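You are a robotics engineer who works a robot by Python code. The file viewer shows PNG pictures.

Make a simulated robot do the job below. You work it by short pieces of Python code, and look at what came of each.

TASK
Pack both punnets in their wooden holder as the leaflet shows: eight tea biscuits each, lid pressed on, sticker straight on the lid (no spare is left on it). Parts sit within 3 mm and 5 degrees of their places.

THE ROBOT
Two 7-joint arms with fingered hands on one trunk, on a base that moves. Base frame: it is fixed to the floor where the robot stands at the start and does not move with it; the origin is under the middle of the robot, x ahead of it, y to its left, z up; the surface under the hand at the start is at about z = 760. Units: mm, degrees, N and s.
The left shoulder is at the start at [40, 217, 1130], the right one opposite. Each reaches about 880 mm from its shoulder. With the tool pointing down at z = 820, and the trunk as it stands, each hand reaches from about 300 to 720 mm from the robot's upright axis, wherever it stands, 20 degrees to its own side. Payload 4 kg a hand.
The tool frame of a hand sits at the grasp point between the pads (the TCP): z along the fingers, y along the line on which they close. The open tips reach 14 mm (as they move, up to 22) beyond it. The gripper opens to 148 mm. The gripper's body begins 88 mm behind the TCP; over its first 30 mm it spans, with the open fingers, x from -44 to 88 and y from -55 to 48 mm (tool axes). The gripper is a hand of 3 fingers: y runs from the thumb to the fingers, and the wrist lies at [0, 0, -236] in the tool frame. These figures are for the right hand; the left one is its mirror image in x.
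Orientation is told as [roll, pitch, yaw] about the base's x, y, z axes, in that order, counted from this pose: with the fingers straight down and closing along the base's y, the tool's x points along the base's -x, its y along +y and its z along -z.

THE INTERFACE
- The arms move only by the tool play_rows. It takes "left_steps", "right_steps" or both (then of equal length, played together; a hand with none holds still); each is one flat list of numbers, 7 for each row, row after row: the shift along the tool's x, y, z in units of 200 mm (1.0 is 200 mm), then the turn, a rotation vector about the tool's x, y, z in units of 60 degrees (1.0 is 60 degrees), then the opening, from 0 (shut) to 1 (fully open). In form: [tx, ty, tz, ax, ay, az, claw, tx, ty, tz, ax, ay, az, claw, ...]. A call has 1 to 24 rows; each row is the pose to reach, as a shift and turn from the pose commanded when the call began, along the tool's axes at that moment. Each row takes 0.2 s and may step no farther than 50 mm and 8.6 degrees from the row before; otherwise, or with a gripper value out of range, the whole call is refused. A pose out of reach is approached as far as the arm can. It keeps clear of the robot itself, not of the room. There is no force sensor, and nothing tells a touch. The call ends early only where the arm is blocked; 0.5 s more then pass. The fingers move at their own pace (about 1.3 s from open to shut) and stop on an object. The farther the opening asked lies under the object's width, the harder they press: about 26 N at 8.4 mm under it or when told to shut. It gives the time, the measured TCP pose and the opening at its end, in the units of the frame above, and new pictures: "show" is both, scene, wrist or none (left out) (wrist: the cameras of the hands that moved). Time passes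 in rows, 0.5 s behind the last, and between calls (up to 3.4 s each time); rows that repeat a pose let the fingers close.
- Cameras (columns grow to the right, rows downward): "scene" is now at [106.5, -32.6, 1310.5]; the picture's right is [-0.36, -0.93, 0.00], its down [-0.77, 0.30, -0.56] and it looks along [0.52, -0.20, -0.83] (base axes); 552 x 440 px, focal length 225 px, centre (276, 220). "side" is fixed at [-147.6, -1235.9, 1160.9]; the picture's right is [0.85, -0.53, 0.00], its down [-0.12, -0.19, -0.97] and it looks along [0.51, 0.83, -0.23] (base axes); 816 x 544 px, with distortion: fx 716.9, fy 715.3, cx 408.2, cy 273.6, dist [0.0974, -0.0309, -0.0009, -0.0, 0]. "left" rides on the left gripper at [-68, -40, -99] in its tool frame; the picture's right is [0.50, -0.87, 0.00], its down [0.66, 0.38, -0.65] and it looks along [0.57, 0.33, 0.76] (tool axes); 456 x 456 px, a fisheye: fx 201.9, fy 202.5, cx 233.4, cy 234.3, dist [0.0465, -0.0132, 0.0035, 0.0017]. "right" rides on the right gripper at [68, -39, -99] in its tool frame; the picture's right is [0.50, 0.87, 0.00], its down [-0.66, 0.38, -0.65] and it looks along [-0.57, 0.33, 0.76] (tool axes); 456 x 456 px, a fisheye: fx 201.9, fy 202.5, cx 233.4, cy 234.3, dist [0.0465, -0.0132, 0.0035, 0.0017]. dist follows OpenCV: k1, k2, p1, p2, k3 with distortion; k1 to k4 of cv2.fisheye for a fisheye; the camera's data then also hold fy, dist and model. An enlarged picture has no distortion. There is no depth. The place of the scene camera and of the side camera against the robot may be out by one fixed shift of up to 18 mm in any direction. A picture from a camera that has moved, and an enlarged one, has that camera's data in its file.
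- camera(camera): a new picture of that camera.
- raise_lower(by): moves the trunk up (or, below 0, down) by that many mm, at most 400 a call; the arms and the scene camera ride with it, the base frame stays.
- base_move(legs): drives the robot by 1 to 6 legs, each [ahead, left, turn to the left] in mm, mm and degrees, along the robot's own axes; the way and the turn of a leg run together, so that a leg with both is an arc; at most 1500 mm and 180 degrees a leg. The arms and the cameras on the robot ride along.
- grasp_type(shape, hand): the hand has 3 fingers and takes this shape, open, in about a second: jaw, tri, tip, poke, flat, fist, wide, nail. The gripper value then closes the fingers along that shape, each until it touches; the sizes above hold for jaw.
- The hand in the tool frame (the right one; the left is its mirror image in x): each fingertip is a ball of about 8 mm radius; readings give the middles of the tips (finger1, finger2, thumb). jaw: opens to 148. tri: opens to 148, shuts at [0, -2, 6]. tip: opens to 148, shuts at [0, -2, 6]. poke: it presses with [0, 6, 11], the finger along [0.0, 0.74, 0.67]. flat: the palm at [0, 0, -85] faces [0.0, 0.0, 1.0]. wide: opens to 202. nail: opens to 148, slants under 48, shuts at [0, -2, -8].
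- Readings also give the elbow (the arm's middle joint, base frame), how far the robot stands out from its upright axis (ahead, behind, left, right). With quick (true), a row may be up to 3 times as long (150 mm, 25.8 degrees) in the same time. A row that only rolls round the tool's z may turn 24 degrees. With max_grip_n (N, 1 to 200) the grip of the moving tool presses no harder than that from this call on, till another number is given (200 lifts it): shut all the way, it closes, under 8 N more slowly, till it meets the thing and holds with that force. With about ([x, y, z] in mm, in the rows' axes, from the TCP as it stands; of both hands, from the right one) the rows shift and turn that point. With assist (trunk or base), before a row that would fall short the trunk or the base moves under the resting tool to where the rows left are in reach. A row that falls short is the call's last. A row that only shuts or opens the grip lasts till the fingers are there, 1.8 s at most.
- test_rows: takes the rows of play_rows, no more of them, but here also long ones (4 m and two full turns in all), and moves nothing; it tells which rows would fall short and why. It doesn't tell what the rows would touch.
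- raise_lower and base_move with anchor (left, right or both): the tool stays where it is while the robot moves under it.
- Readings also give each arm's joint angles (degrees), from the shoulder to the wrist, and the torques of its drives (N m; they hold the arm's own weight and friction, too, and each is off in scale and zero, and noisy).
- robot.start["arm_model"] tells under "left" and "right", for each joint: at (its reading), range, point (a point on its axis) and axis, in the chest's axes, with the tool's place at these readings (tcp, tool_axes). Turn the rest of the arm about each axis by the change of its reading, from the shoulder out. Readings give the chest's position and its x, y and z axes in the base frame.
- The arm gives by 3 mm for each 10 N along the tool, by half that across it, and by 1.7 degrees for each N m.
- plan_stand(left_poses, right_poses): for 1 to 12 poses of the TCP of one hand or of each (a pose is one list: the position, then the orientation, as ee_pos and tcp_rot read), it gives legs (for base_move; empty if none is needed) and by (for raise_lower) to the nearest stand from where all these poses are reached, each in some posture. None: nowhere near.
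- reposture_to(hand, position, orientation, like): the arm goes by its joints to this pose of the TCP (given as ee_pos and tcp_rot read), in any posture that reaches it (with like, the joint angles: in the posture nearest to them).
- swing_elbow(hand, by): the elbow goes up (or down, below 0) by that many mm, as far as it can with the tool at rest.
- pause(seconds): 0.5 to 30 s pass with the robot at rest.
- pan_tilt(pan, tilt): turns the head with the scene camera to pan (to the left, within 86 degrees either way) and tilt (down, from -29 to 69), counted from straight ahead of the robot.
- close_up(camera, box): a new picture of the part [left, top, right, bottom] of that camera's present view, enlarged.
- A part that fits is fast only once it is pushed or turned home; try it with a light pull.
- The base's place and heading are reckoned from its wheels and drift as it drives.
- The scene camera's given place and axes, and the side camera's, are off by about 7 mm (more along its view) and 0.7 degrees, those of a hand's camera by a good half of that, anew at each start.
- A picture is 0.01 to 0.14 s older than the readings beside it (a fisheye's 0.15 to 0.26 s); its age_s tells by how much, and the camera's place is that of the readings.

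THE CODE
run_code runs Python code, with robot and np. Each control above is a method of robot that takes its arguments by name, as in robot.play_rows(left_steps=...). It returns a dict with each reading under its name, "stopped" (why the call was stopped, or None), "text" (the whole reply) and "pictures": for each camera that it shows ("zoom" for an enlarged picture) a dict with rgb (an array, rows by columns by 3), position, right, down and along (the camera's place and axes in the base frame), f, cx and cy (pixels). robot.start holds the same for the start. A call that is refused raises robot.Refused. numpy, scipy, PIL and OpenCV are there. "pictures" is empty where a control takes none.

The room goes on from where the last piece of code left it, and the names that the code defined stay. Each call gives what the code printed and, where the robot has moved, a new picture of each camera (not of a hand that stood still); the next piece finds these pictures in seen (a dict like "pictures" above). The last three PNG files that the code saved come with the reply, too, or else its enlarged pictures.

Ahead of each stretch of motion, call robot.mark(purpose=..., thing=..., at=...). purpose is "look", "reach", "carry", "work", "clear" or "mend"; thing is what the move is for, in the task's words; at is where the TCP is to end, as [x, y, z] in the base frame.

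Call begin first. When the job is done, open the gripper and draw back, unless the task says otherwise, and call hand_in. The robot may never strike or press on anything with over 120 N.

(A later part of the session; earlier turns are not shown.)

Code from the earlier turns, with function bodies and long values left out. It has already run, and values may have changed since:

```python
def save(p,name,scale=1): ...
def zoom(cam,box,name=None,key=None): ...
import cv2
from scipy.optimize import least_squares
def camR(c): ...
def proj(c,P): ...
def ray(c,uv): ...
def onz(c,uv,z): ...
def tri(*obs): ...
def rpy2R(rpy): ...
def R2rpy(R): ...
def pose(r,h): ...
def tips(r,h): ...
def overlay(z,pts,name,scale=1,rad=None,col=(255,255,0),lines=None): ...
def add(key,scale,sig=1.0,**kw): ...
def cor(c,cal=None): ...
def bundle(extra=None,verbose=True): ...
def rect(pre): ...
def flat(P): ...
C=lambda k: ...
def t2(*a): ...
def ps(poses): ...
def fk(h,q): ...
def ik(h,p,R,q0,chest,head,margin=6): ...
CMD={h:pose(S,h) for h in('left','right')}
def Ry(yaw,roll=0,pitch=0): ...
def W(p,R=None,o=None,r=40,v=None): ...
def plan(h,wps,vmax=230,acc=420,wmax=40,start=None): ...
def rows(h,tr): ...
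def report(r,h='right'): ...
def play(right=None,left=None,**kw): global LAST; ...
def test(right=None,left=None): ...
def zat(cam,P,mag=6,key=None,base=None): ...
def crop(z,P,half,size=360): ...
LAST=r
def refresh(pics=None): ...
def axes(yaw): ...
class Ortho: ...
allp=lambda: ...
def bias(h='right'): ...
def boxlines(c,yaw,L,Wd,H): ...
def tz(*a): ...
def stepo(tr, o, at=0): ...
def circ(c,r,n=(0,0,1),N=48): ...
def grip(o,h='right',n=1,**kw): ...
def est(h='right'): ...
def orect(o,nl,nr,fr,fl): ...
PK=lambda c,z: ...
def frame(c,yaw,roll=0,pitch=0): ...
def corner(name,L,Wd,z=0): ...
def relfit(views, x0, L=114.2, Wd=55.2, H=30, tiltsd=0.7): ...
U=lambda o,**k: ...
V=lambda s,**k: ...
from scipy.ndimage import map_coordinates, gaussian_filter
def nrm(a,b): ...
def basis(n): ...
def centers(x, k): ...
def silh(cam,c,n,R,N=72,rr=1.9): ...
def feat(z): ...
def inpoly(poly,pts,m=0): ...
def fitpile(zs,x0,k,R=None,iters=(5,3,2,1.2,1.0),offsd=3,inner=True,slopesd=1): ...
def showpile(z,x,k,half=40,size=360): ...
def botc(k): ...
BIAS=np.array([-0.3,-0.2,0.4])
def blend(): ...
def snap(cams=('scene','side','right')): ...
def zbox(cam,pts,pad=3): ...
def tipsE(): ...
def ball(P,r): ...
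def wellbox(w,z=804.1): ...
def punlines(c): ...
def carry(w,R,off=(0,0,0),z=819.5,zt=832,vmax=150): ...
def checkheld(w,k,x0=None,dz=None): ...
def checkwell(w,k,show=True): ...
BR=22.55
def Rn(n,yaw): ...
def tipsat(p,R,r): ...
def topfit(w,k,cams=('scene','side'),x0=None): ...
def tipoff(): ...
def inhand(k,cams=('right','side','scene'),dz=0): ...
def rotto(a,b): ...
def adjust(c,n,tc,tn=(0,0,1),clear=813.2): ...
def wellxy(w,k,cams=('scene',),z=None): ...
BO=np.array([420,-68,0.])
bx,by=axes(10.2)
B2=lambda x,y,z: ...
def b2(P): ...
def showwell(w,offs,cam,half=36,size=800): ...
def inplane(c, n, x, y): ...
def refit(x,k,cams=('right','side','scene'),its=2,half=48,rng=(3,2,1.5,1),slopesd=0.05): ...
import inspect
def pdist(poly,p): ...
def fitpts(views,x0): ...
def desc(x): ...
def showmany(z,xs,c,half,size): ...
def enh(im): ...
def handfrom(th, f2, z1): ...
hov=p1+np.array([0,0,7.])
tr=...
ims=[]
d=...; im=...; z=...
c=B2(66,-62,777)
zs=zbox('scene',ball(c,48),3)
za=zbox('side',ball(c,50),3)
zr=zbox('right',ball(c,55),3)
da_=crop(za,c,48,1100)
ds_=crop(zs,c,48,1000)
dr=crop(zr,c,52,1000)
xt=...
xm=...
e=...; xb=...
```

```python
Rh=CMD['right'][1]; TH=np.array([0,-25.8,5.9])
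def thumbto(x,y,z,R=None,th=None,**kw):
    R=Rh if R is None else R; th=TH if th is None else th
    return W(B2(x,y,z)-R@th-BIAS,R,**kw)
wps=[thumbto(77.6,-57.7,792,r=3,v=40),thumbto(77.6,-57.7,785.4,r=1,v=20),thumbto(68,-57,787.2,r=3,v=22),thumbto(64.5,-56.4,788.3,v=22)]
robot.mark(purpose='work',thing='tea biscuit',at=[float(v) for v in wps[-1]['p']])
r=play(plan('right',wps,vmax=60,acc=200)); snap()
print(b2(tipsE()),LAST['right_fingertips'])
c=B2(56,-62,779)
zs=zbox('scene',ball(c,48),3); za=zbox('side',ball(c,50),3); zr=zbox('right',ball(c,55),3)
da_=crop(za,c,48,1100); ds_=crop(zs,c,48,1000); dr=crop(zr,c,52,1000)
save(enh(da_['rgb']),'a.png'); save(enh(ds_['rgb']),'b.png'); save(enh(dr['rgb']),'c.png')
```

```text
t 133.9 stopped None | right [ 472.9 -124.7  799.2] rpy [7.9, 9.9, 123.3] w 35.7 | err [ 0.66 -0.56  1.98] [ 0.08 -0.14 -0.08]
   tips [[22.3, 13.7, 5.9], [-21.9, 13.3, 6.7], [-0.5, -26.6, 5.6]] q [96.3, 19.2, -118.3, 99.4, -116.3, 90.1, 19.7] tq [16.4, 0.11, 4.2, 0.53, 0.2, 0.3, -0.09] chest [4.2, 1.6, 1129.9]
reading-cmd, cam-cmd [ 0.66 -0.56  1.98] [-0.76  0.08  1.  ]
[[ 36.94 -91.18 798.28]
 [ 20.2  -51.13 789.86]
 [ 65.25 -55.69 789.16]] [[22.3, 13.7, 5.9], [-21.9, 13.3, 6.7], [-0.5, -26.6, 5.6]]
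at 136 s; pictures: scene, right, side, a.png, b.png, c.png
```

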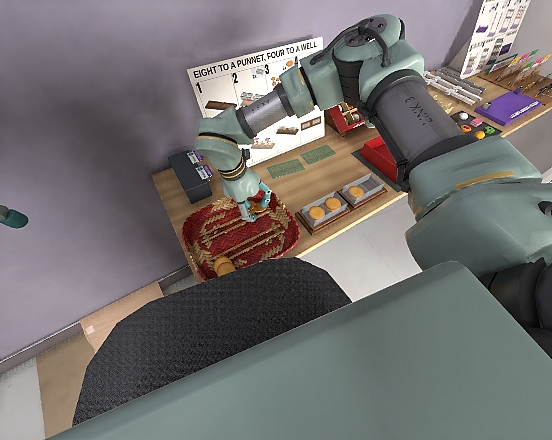

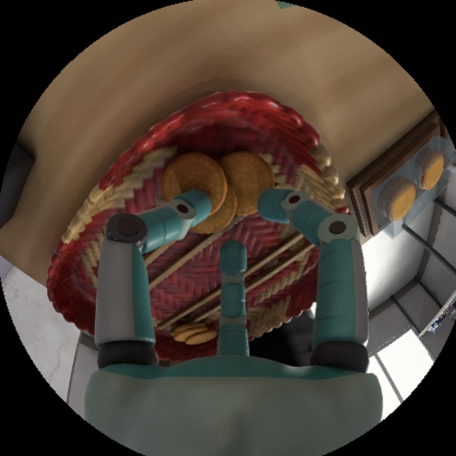

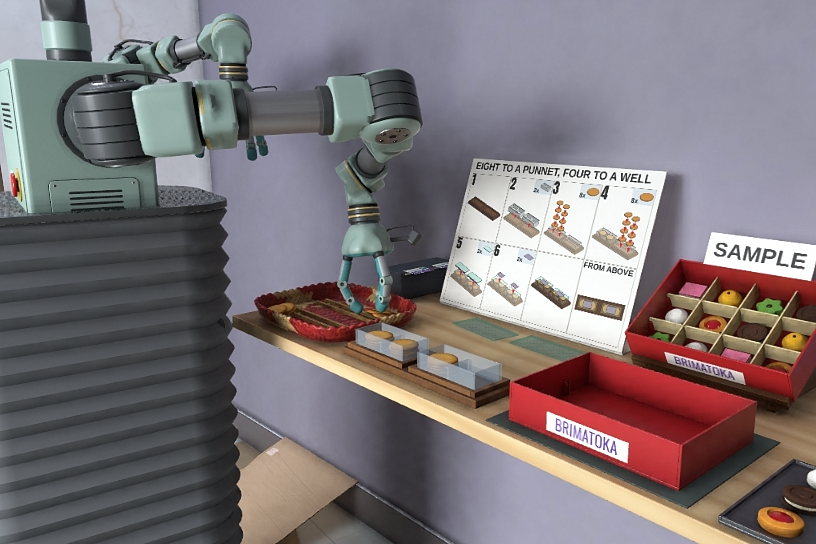

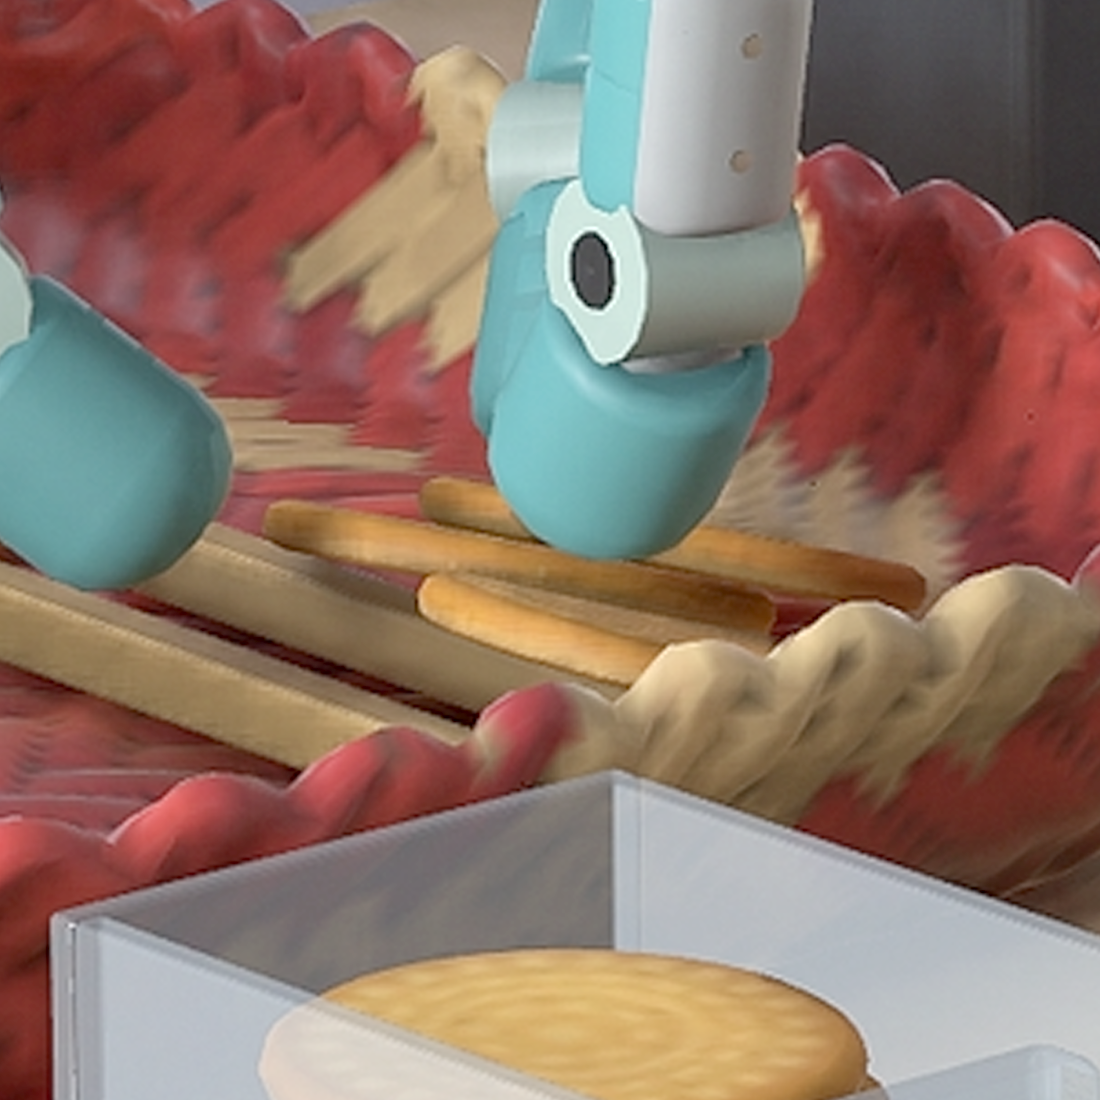

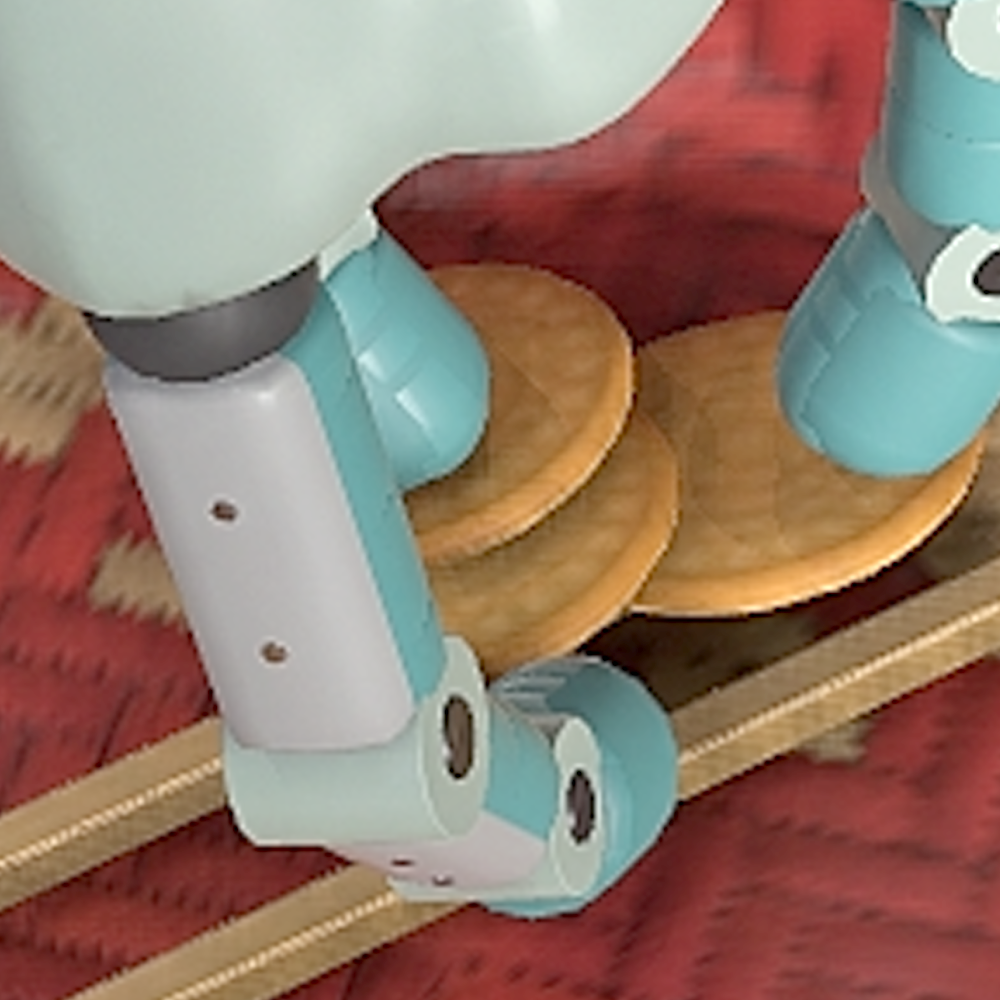

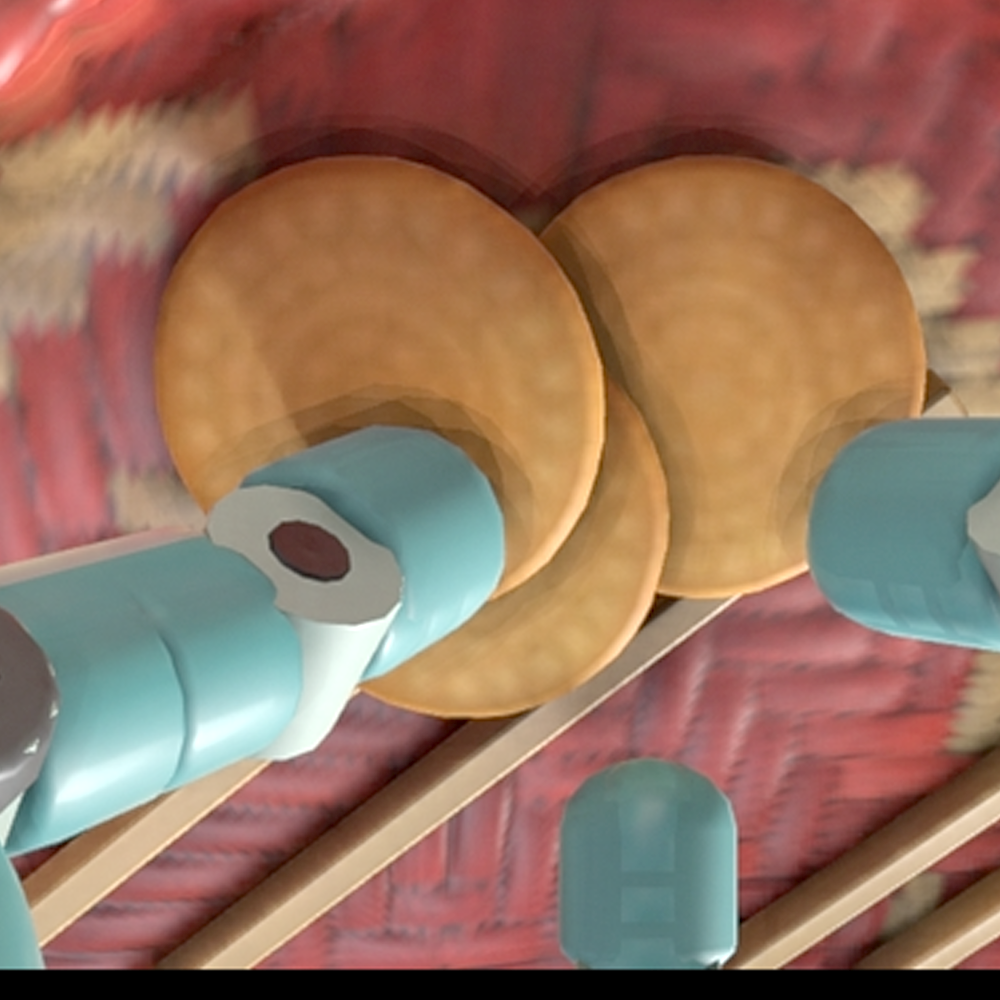

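```python
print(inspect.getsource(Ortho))
xt,e=fitpts([(dr,[(155,375),(175,275),(245,195),(360,155),(470,183),(555,260),(603,375),(595,470),(555,552),(505,592),(200,510),(168,455)]),(ds_,[(440,268),(500,262),(570,278),(620,330),(634,385),(605,460),(545,520),(470,558),(430,565)]),(da_,[(418,497),(435,478),(430,520),(490,486),(720,528),(820,545),(900,565),(928,592),(918,612),(800,597)])],[*B2(73,-60,777),.35,.1]); print('top',desc(xt),e)
xm,e=fitpts([(dr,[(610,377),(648,435),(668,510),(655,595),(610,665),(540,707),(480,718),(410,710),(365,692)]),(ds_,[(642,412),(670,455),(677,510),(650,575),(590,635),(540,660),(490,676)]),(da_,[(263,522),(278,502),(272,545),(350,510),(420,520),(380,572),(755,590),(775,610),(765,635)])],[*B2(57,-55,778),.35,.1]); print('mid',desc(xm),e)
xb,e=fitpts([(dr,[(542,232),(600,183),(700,155),(800,173),(875,235),(920,330),(923,410),(805,570),(720,597),(665,595)]),(ds_,[(638,347),(700,322),(780,311),(978,455),(950,510),(870,575),(770,610),(700,616),(640,612)]),(da_,[(418,600),(435,575),(432,622),(530,657),(620,683)])],xb); print('bot',desc(xb),e)
save(np.hstack([showmany(z,[xt,xm,xb],c,48,600) for z in(zr,zs,za)]),'a.png')
cB=B2(0,0,772); z=zbox('scene',ball(cB,150),6); d=crop(z,cB,135,1300); im=enh(d['rgb'])
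for xr in(53.2,31.5,-25.9,-47.9):
    L=np.array([B2(xr+a,y,772) for a,y in[(-2.5,102),(2.5,102),(2.5,-106.5),(-2.5,-106.5),(-2.5,102)]])
    cv2.polylines(im,[np.round((proj(cor(d),L)-.5)*16).astype(np.int32)],False,(0,255,255),1,cv2.LINE_AA,4)
save(im,'b.png')
```

```text
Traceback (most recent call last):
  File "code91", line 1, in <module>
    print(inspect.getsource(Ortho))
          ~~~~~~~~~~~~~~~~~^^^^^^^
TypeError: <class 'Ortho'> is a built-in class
at 136 s; pictures: none, as the robot has not moved
```

```python
xt,e=fitpts([(dr,[(155,375),(175,275),(245,195),(360,155),(470,183),(555,260),(603,375),(595,470),(555,552),(505,592),(200,510),(168,455)]),(ds_,[(440,268),(500,262),(570,278),(620,330),(634,385),(605,460),(545,520),(470,558),(430,565)]),(da_,[(418,497),(435,478),(430,520),(490,486),(720,528),(820,545),(900,565),(928,592),(918,612),(800,597)])],[*B2(73,-60,777),.35,.1]); print('top',desc(xt),e)
xm,e=fitpts([(dr,[(610,377),(648,435),(668,510),(655,595),(610,665),(540,707),(480,718),(410,710),(365,692)]),(ds_,[(642,412),(670,455),(677,510),(650,575),(590,635),(540,660),(490,676)]),(da_,[(263,522),(278,502),(272,545),(350,510),(420,520),(380,572),(755,590),(775,610),(765,635)])],[*B2(57,-55,778),.35,.1]); print('mid',desc(xm),e)
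xb,e=fitpts([(dr,[(542,232),(600,183),(700,155),(800,173),(875,235),(920,330),(923,410),(805,570),(720,597),(665,595)]),(ds_,[(638,347),(700,322),(780,311),(978,455),(950,510),(870,575),(770,610),(700,616),(640,612)]),(da_,[(418,600),(435,575),(432,622),(530,657),(620,683)])],xb); print('bot',desc(xb),e)
save(np.hstack([showmany(z,[xt,xm,xb],c,48,600) for z in(zr,zs,za)]),'a.png')
def showrails(cam='scene',cB=None,half=135,size=1300):
    cB=B2(0,0,772) if cB is None else cB; z=zbox(cam,ball(cB,half+12),6); d=crop(z,cB,half,size); im=enh(d['rgb'])
    for xr in(53.2,31.5,-25.9,-47.9):
        L=np.array([B2(xr+a,y,772) for a,y in[(-2.5,102),(2.5,102),(2.5,-106.5),(-2.5,-106.5),(-2.5,102)]])
        for a,b in zip(L[:-1],L[1:]):
            Q=a+(b-a)*np.linspace(0,1,40)[:,None]; Q=Q[(Q-cor(d)['position'])@cor(d)['along']>20]
            if len(Q)>1: cv2.polylines(im,[np.round((proj(cor(d),Q)-.5)*16).astype(np.int32)],False,(0,255,255),1,cv2.LINE_AA,4)
    return im,d
im,dB=showrails(); save(im,'b.png')
```

```text
top [ 71.  -60.  776.2] normal(basket) 0.345 0.062 tilt 19.3 0.4968373058822638
mid [ 56.5 -56.5 776.3] normal(basket) 0.347 0.052 tilt 19.4 0.48223757462546907
bot [ 49.5 -85.6 776.4] normal(basket) 0.344 0.006 tilt 19.0 0.28691317824296564
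at 140 s; pictures: a.png, b.png
```

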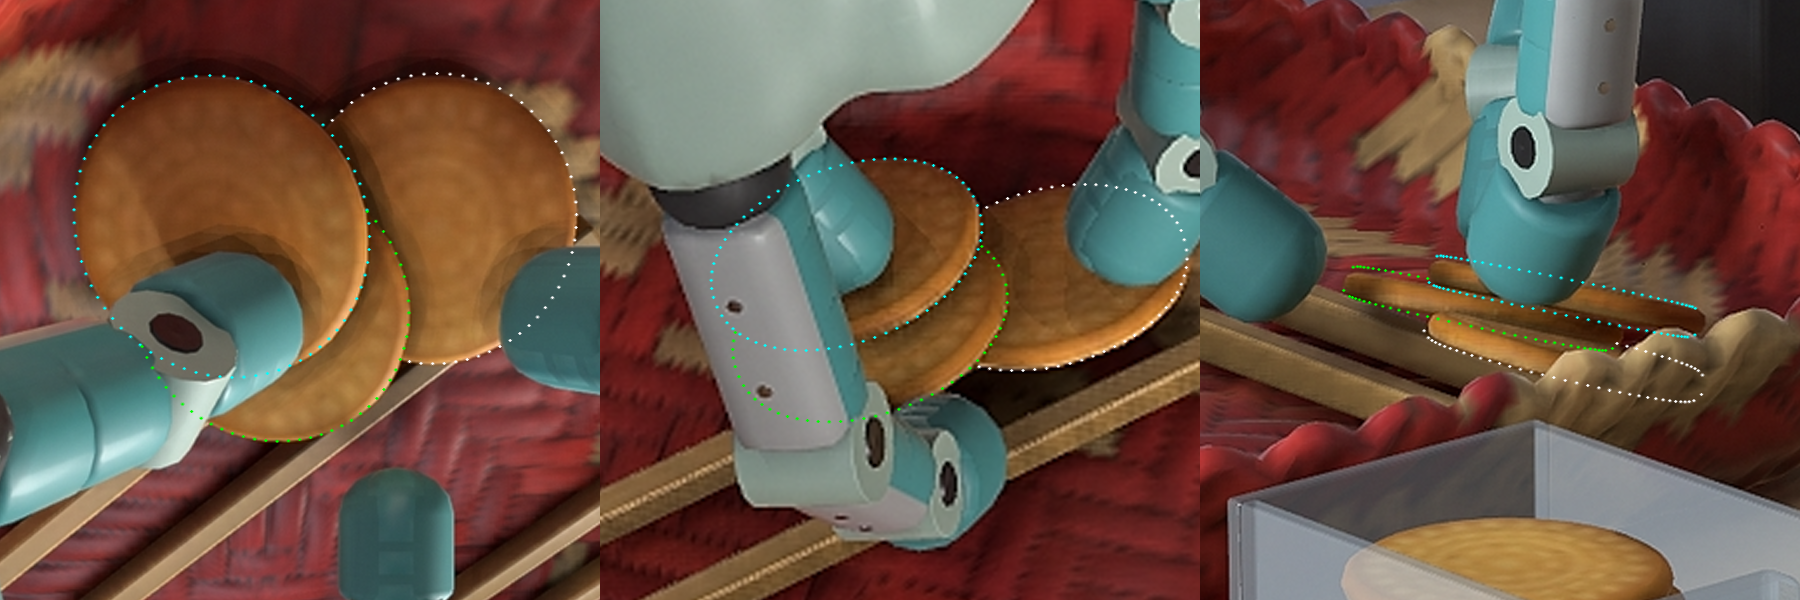

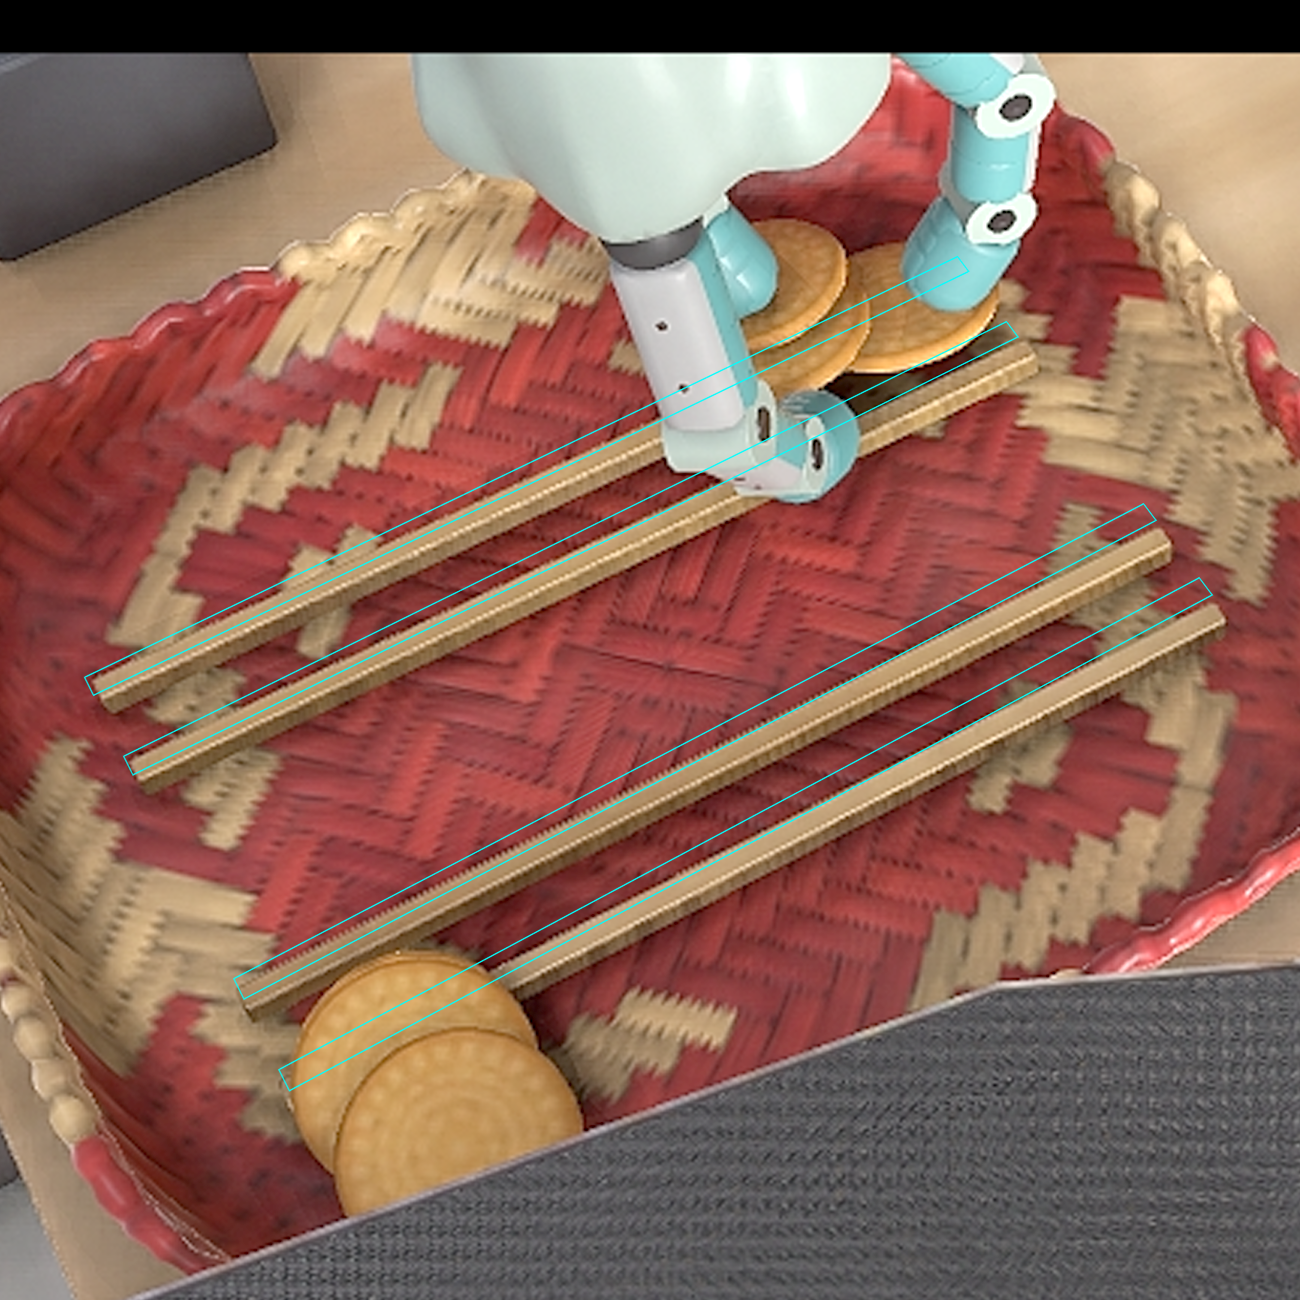

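```python
def fitbasket(d,obs):
    global BO,bx,by
    A=np.array([o[0] for o in obs],float); Q=np.array([onz(cor(d),np.array(o[1],float),772) for o in obs]).reshape(-1,3)[:,:2]
    print(b2(np.c_[Q,np.full(len(Q),772)]).round(1))
    a,q=A.mean(0),Q.mean(0); H=(A-a).T@(Q-q); th=np.arctan2(H[0,1]-H[1,0],H[0,0]+H[1,1])
    Rm=np.array([[np.cos(th),-np.sin(th)],[np.sin(th),np.cos(th)]]); o=q-Rm@a
    print('origin',o,'yaw',np.degrees(th),'res',(Q-(A@Rm.T+o)).round(1).tolist())
    BO=np.array([*o,0.]); bx=np.array([*Rm[:,0],0.]); by=np.array([*Rm[:,1],0.])
BO0,bx0,by0=BO.copy(),bx.copy(),by.copy(); print(BO0)
fitbasket(dB,[((53.2,102),(100,688)),((31.5,102),(137,768)),((31.5,-106.5),(1028,349)),((-25.9,102),(247,1001)),((-25.9,-106.5),(1161,538)),((-47.9,-106.5),(1218,612))])
for n_,x in zip('tmb',(xt,xm,xb)): print(n_,desc(x))
print(b2(tipsE()))
im,dB=showrails(size=1000); save(im,'b.png')
```

```text
[420. -68.   0.]
[[  51.6  100.2  772. ]
 [  30.1  100.7  772. ]
 [  25.  -106.7  772. ]
 [ -29.1  101.7  772. ]
 [ -32.7 -105.   772. ]
 [ -54.5 -105.2  772. ]]
origin [415.79 -68.82] yaw 8.902616128648603 res [[0.5, -0.4], [0.6, -0.4], [0.1, 0.6], [-1.0, -1.0], [-0.3, 0.9], [0.0, 0.2]]
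t [ 76.6 -58.2 776.2] normal(basket) 0.343 0.070 tilt 19.3
m [ 62.1 -55.1 776.3] normal(basket) 0.346 0.060 tilt 19.4
b [ 55.7 -84.3 776.4] normal(basket) 0.344 0.014 tilt 19.0
[[ 43.28 -90.16 798.28]
 [ 25.64 -50.51 789.86]
 [ 70.78 -54.04 789.16]]
at 143 s; pictures: b.png
```

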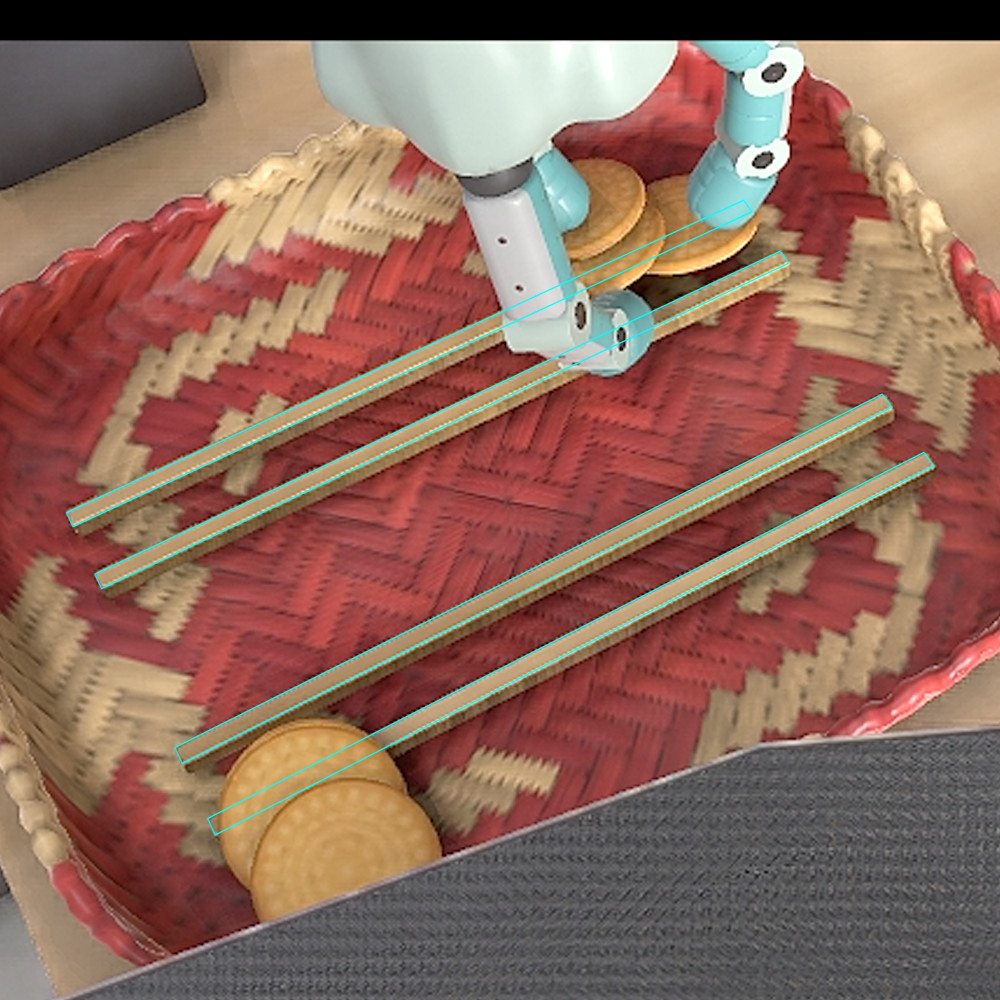

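```python
print(b2(CMD['right'][0]+BIAS+Rh@TH))
wps=[thumbto(68,-42,788.0,r=5,v=25),thumbto(64,-34,787.4,r=4,v=25),thumbto(56,-27,788.5,r=4,v=25),thumbto(50,-23.5,788.9,v=25)]
robot.mark(purpose='work',thing='tea biscuit',at=[float(v) for v in wps[-1]['p']])
r=play(plan('right',wps,vmax=60,acc=200)); snap()
print(b2(tipsE()),LAST['right_fingertips'])
c=B2(52,-35,778)
zs=zbox('scene',ball(c,58),3); za=zbox('side',ball(c,60),3); zr=zbox('right',ball(c,60),3)
da_=crop(za,c,55,1100); ds_=crop(zs,c,55,1000); dr=crop(zr,c,55,1000)
im,dB=showrails(size=1000)
save(enh(da_['rgb']),'a.png'); save(np.hstack([enh(ds_['rgb']),im]),'b.png'); save(enh(dr['rgb']),'c.png')
```

```text
[ 70.05 -54.77 788.3 ]
t 146.0 stopped None | right [448.2 -96.7 797.8] rpy [8.1, 9.9, 123.3] w 36.7 | err [ 0.61 -0.35 -0.02] [-0.03  0.02 -0.12]
   tips [[22.3, 13.7, 5.9], [-21.9, 13.3, 6.7], [0.0, -25.7, 6.4]] q [95.8, 16.1, -117.2, 102.7, -117.0, 91.4, 25.5] tq [17.23, -0.66, 5.53, 0.3, -0.16, 0.08, -0.05] chest [4.3, 1.6, 1129.9]
reading-cmd, cam-cmd [ 0.61 -0.35 -0.02] [-0.72  0.09 -0.08]
[[ 23.24 -58.82 797.91]
 [  5.57 -19.18 789.48]
 [ 50.05 -23.67 788.11]] [[22.3, 13.7, 5.9], [-21.9, 13.3, 6.7], [0.0, -25.7, 6.4]]
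at 146 s; pictures: scene, right, side, a.png, b.png, c.png
```

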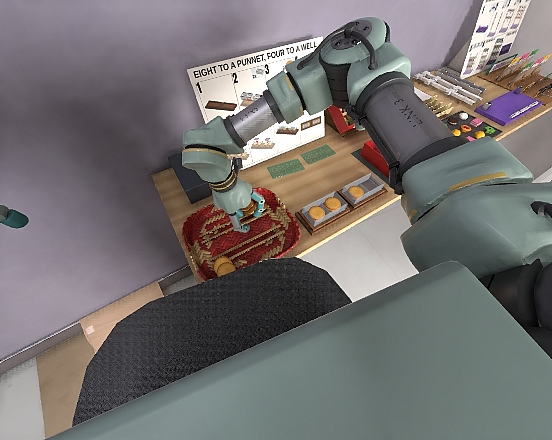

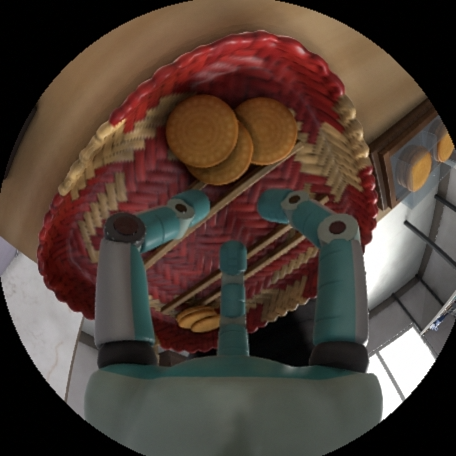

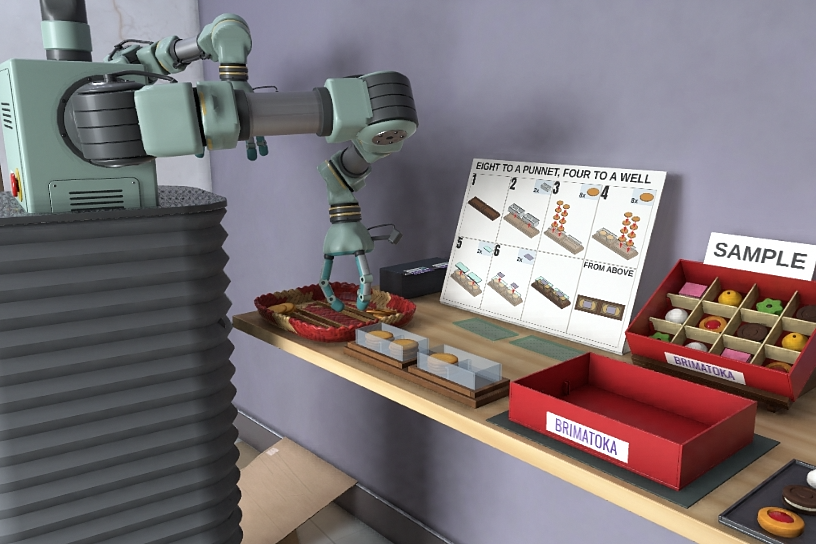

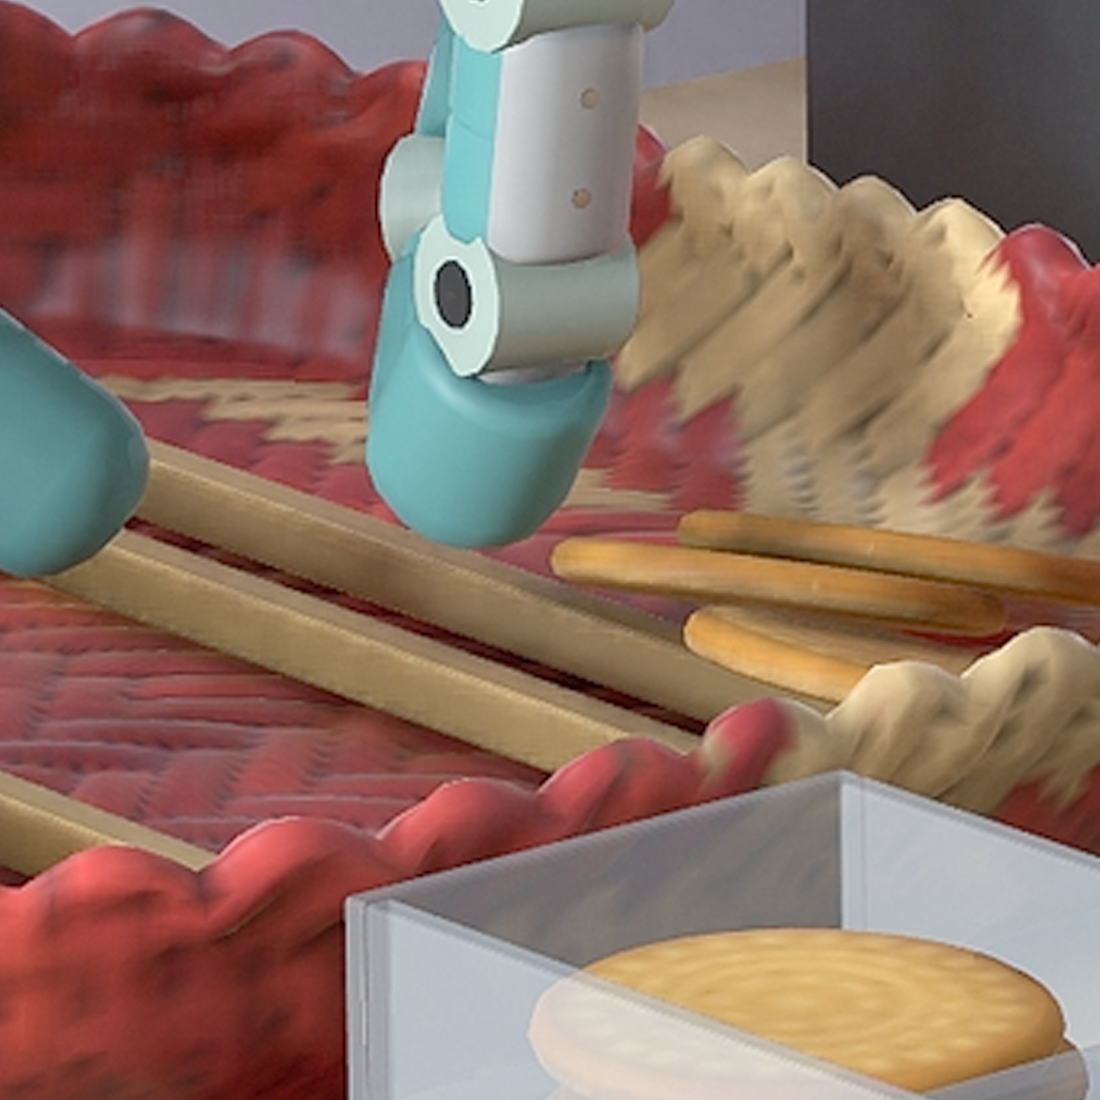

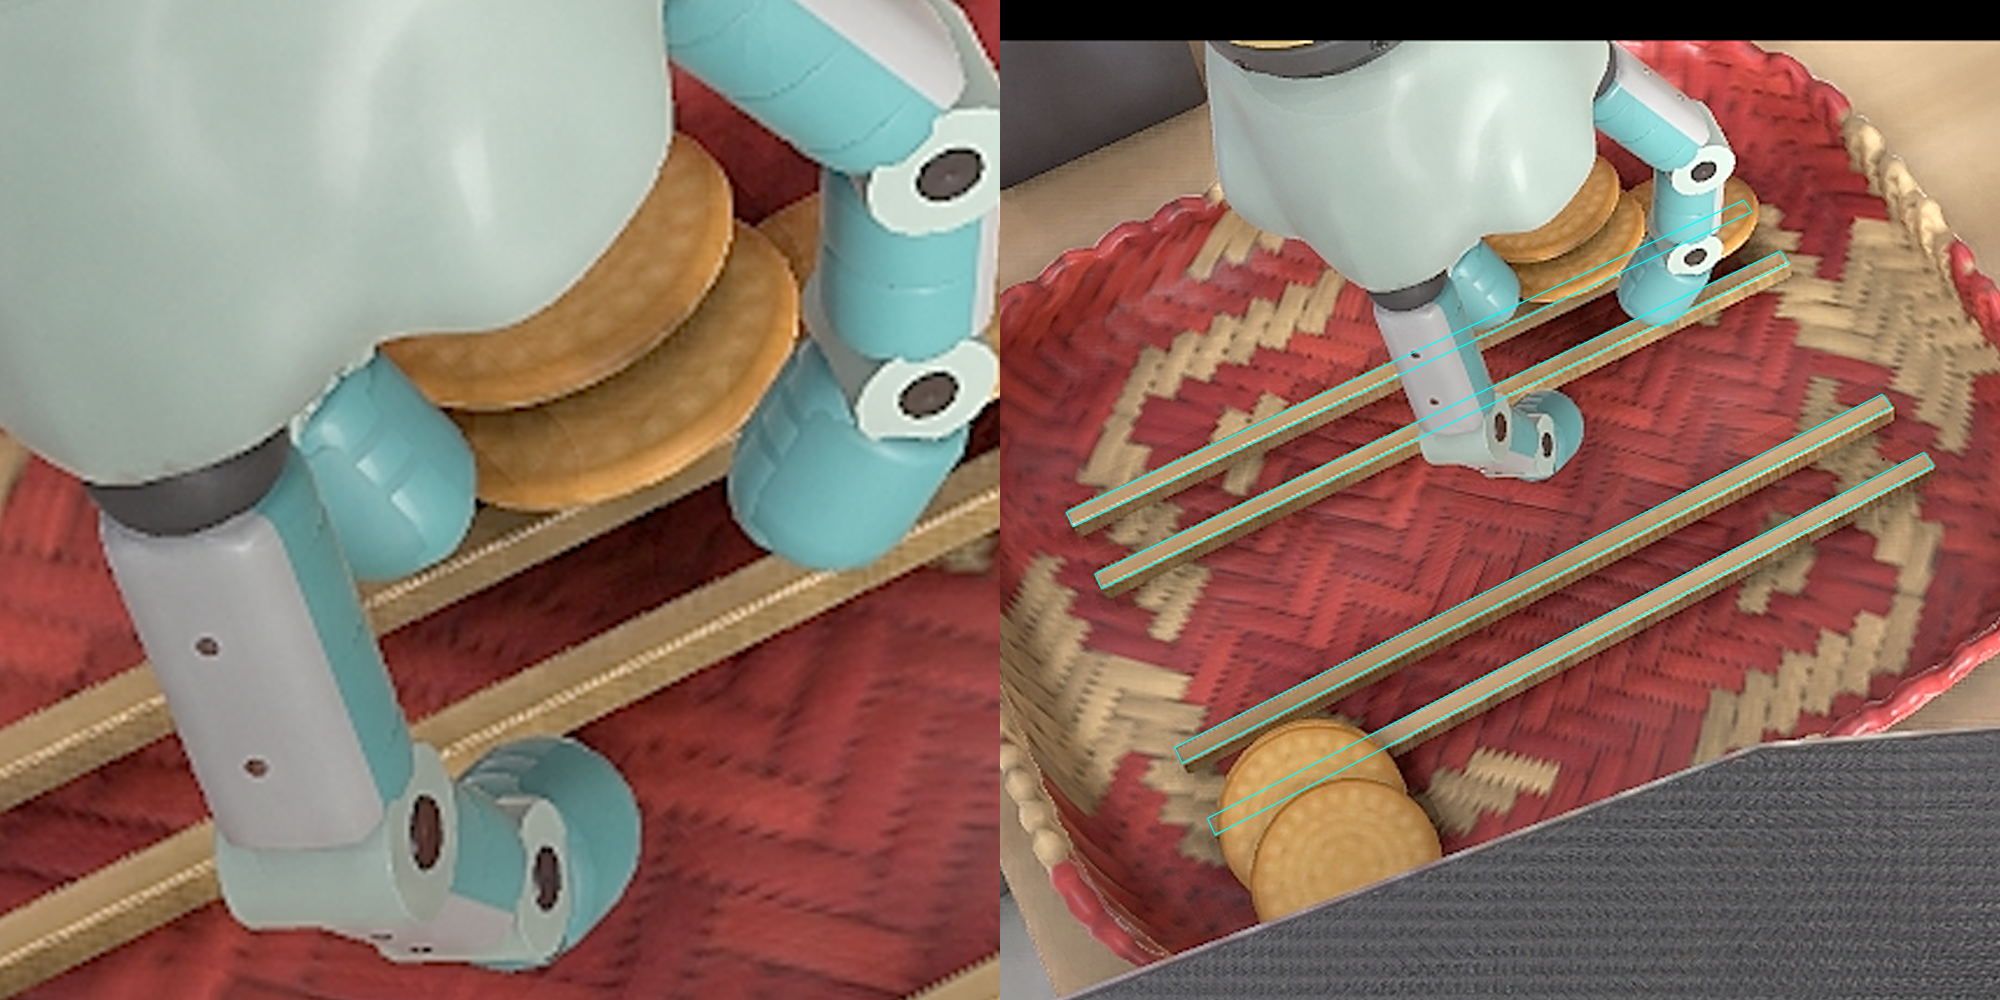

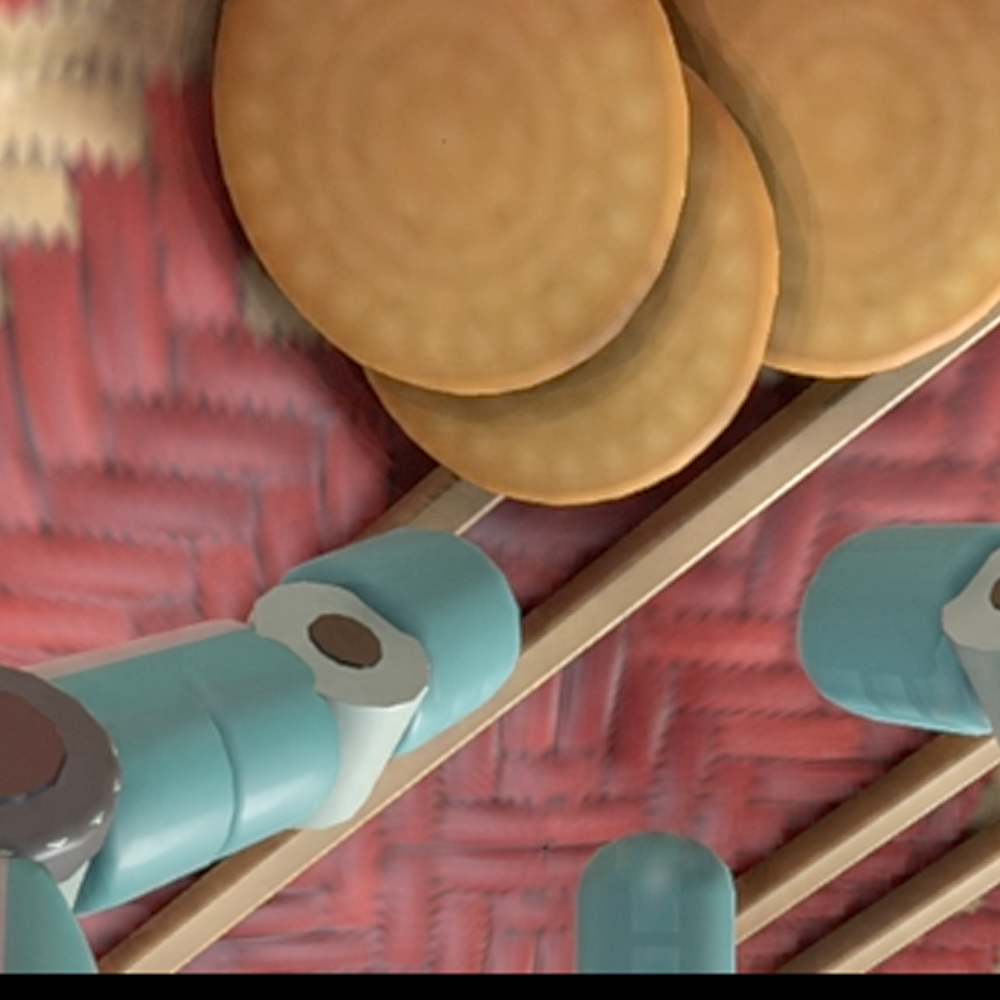

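```python
def fitmany(zs,xs,iters=(4,2.5,1.5,1.0),slopesd=0.3,thr=0.008):
    xs=[np.array(x,float) for x in xs]; out=[]
    for rng in iters:
        out=[]
        for i in range(len(xs)):
            x=xs[i]; data=[]
            for z in zs:
                cam=cor(z); F=feat(z); ss=[silh(cam,y[:3],nrm(y[3],y[4]),BR) for y in xs]; s=ss[i]; ppm=cam['f']/((x[:3]-cam['position'])@cam['along'])
                ok=np.ones(len(s),bool)
                for j in range(i): ok&=~inpoly(ss[j],s,-0.1)
                tg=np.roll(s,-1,0)-np.roll(s,1,0); nn=np.stack([tg[:,1],-tg[:,0]],1); nn/=np.linalg.norm(nn,axis=1)[:,None]; nn*=np.sign(((s-s.mean(0))*nn).sum(1))[:,None]
                d=np.arange(-rng*ppm,rng*ppm+.01,0.25); rgb=z['rgb'].astype(float)
                for q in np.where(ok)[0]:
                    P=s[q]+np.outer(d,nn[q])-0.5
                    if P.min()<3 or P[:,0].max()>F.shape[1]-4 or P[:,1].max()>F.shape[0]-4: continue
                    pr=map_coordinates(F,[P[:,1],P[:,0]],order=1); gr=-np.gradient(pr); j=gr.argmax()
                    if 0<j<len(d)-1 and gr[j]>thr:
                        pi=(P[j]-nn[q]*min(1.2*ppm,3)).round().astype(int); po=(P[j]+nn[q]*min(1.2*ppm,3)).round().astype(int); ci=rgb[pi[1],pi[0]]; co=rgb[po[1],po[0]]
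                        if ci[0]>ci[2]*1.6 and co[0]>co[2]*0.95: data.append((z,q,s[q]+d[j]*nn[q],nn[q],ppm))
            x00=x.copy()
            def f(y):
                cache={id(z):silh(cor(z),y[:3],nrm(y[3],y[4]),BR) for z in zs}
                return np.array([(cache[id(z)][q]-p)@nn/ppm for z,q,p,nn,ppm in data]+list((y[3:5]-x00[3:5])/slopesd*0.3))
            s=least_squares(f,x,loss='cauchy',f_scale=0.3,x_scale=[1,1,1,.05,.05]); xs[i]=s.x; out.append((round(float(np.median(np.abs(s.fun))),2),len(data)))
    for x,o in zip(xs,out): print(desc(x),o)
    return xs
c=B2(66,-62,777)
zs=zbox('scene',ball(c,55),3); za=zbox('side',ball(c,55),3); zr=zbox('right',ball(c,60),3)
def xb2(x,y,z,a,b): n=a*bx+b*by; return np.array([*B2(x,y,z),n[0],n[1]])
xt,xm,xb=fitmany([zr,zs,za],[xb2(78,-57,775,.33,.14),xb2(64,-53,776,.33,.14),xb2(55.7,-84.3,775.5,.33,0)])
save(np.hstack([enh(showmany(z,[xt,xm,xb],c,48,620)) for z in(zr,zs,za)]),'a.png')
c=B2(-66,80,777); zs2=zbox('scene',ball(c,55),3); za2=zbox('side',ball(c,55),3)
xf=fitmany([zs2,za2],[xb2(-78.3,79.4,777.8,-.28,0),xb2(-60.3,79.8,777.8,-.28,0),xb2(-57.3,79.5,773.6,-.28,0)],iters=(2.5,1.5,1))
save(np.hstack([enh(showmany(z,xf,c,55,700)) for z in(zs2,za2)]),'b.png')
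```

```text
[ 80.3 -54.4 776.1] normal(basket) 0.299 0.134 tilt 18.2 (0.24, 137)
[ 64.2 -53.5 776.2] normal(basket) 0.307 0.132 tilt 18.5 (0.21, 103)
[ 56.2 -85.7 775.2] normal(basket) 0.347 -0.040 tilt 19.2 (0.18, 94)
[-78.9  77.6 778.8] normal(basket) -0.235 0.014 tilt 13.2 (0.13, 72)
[-60.5  79.3 778.3] normal(basket) -0.272 0.020 tilt 15.3 (0.22, 78)
[-56.5  78.8 772.9] normal(basket) -0.297 0.112 tilt 17.6 (0.15, 51)
at 146 s; pictures: a.png, b.png
```

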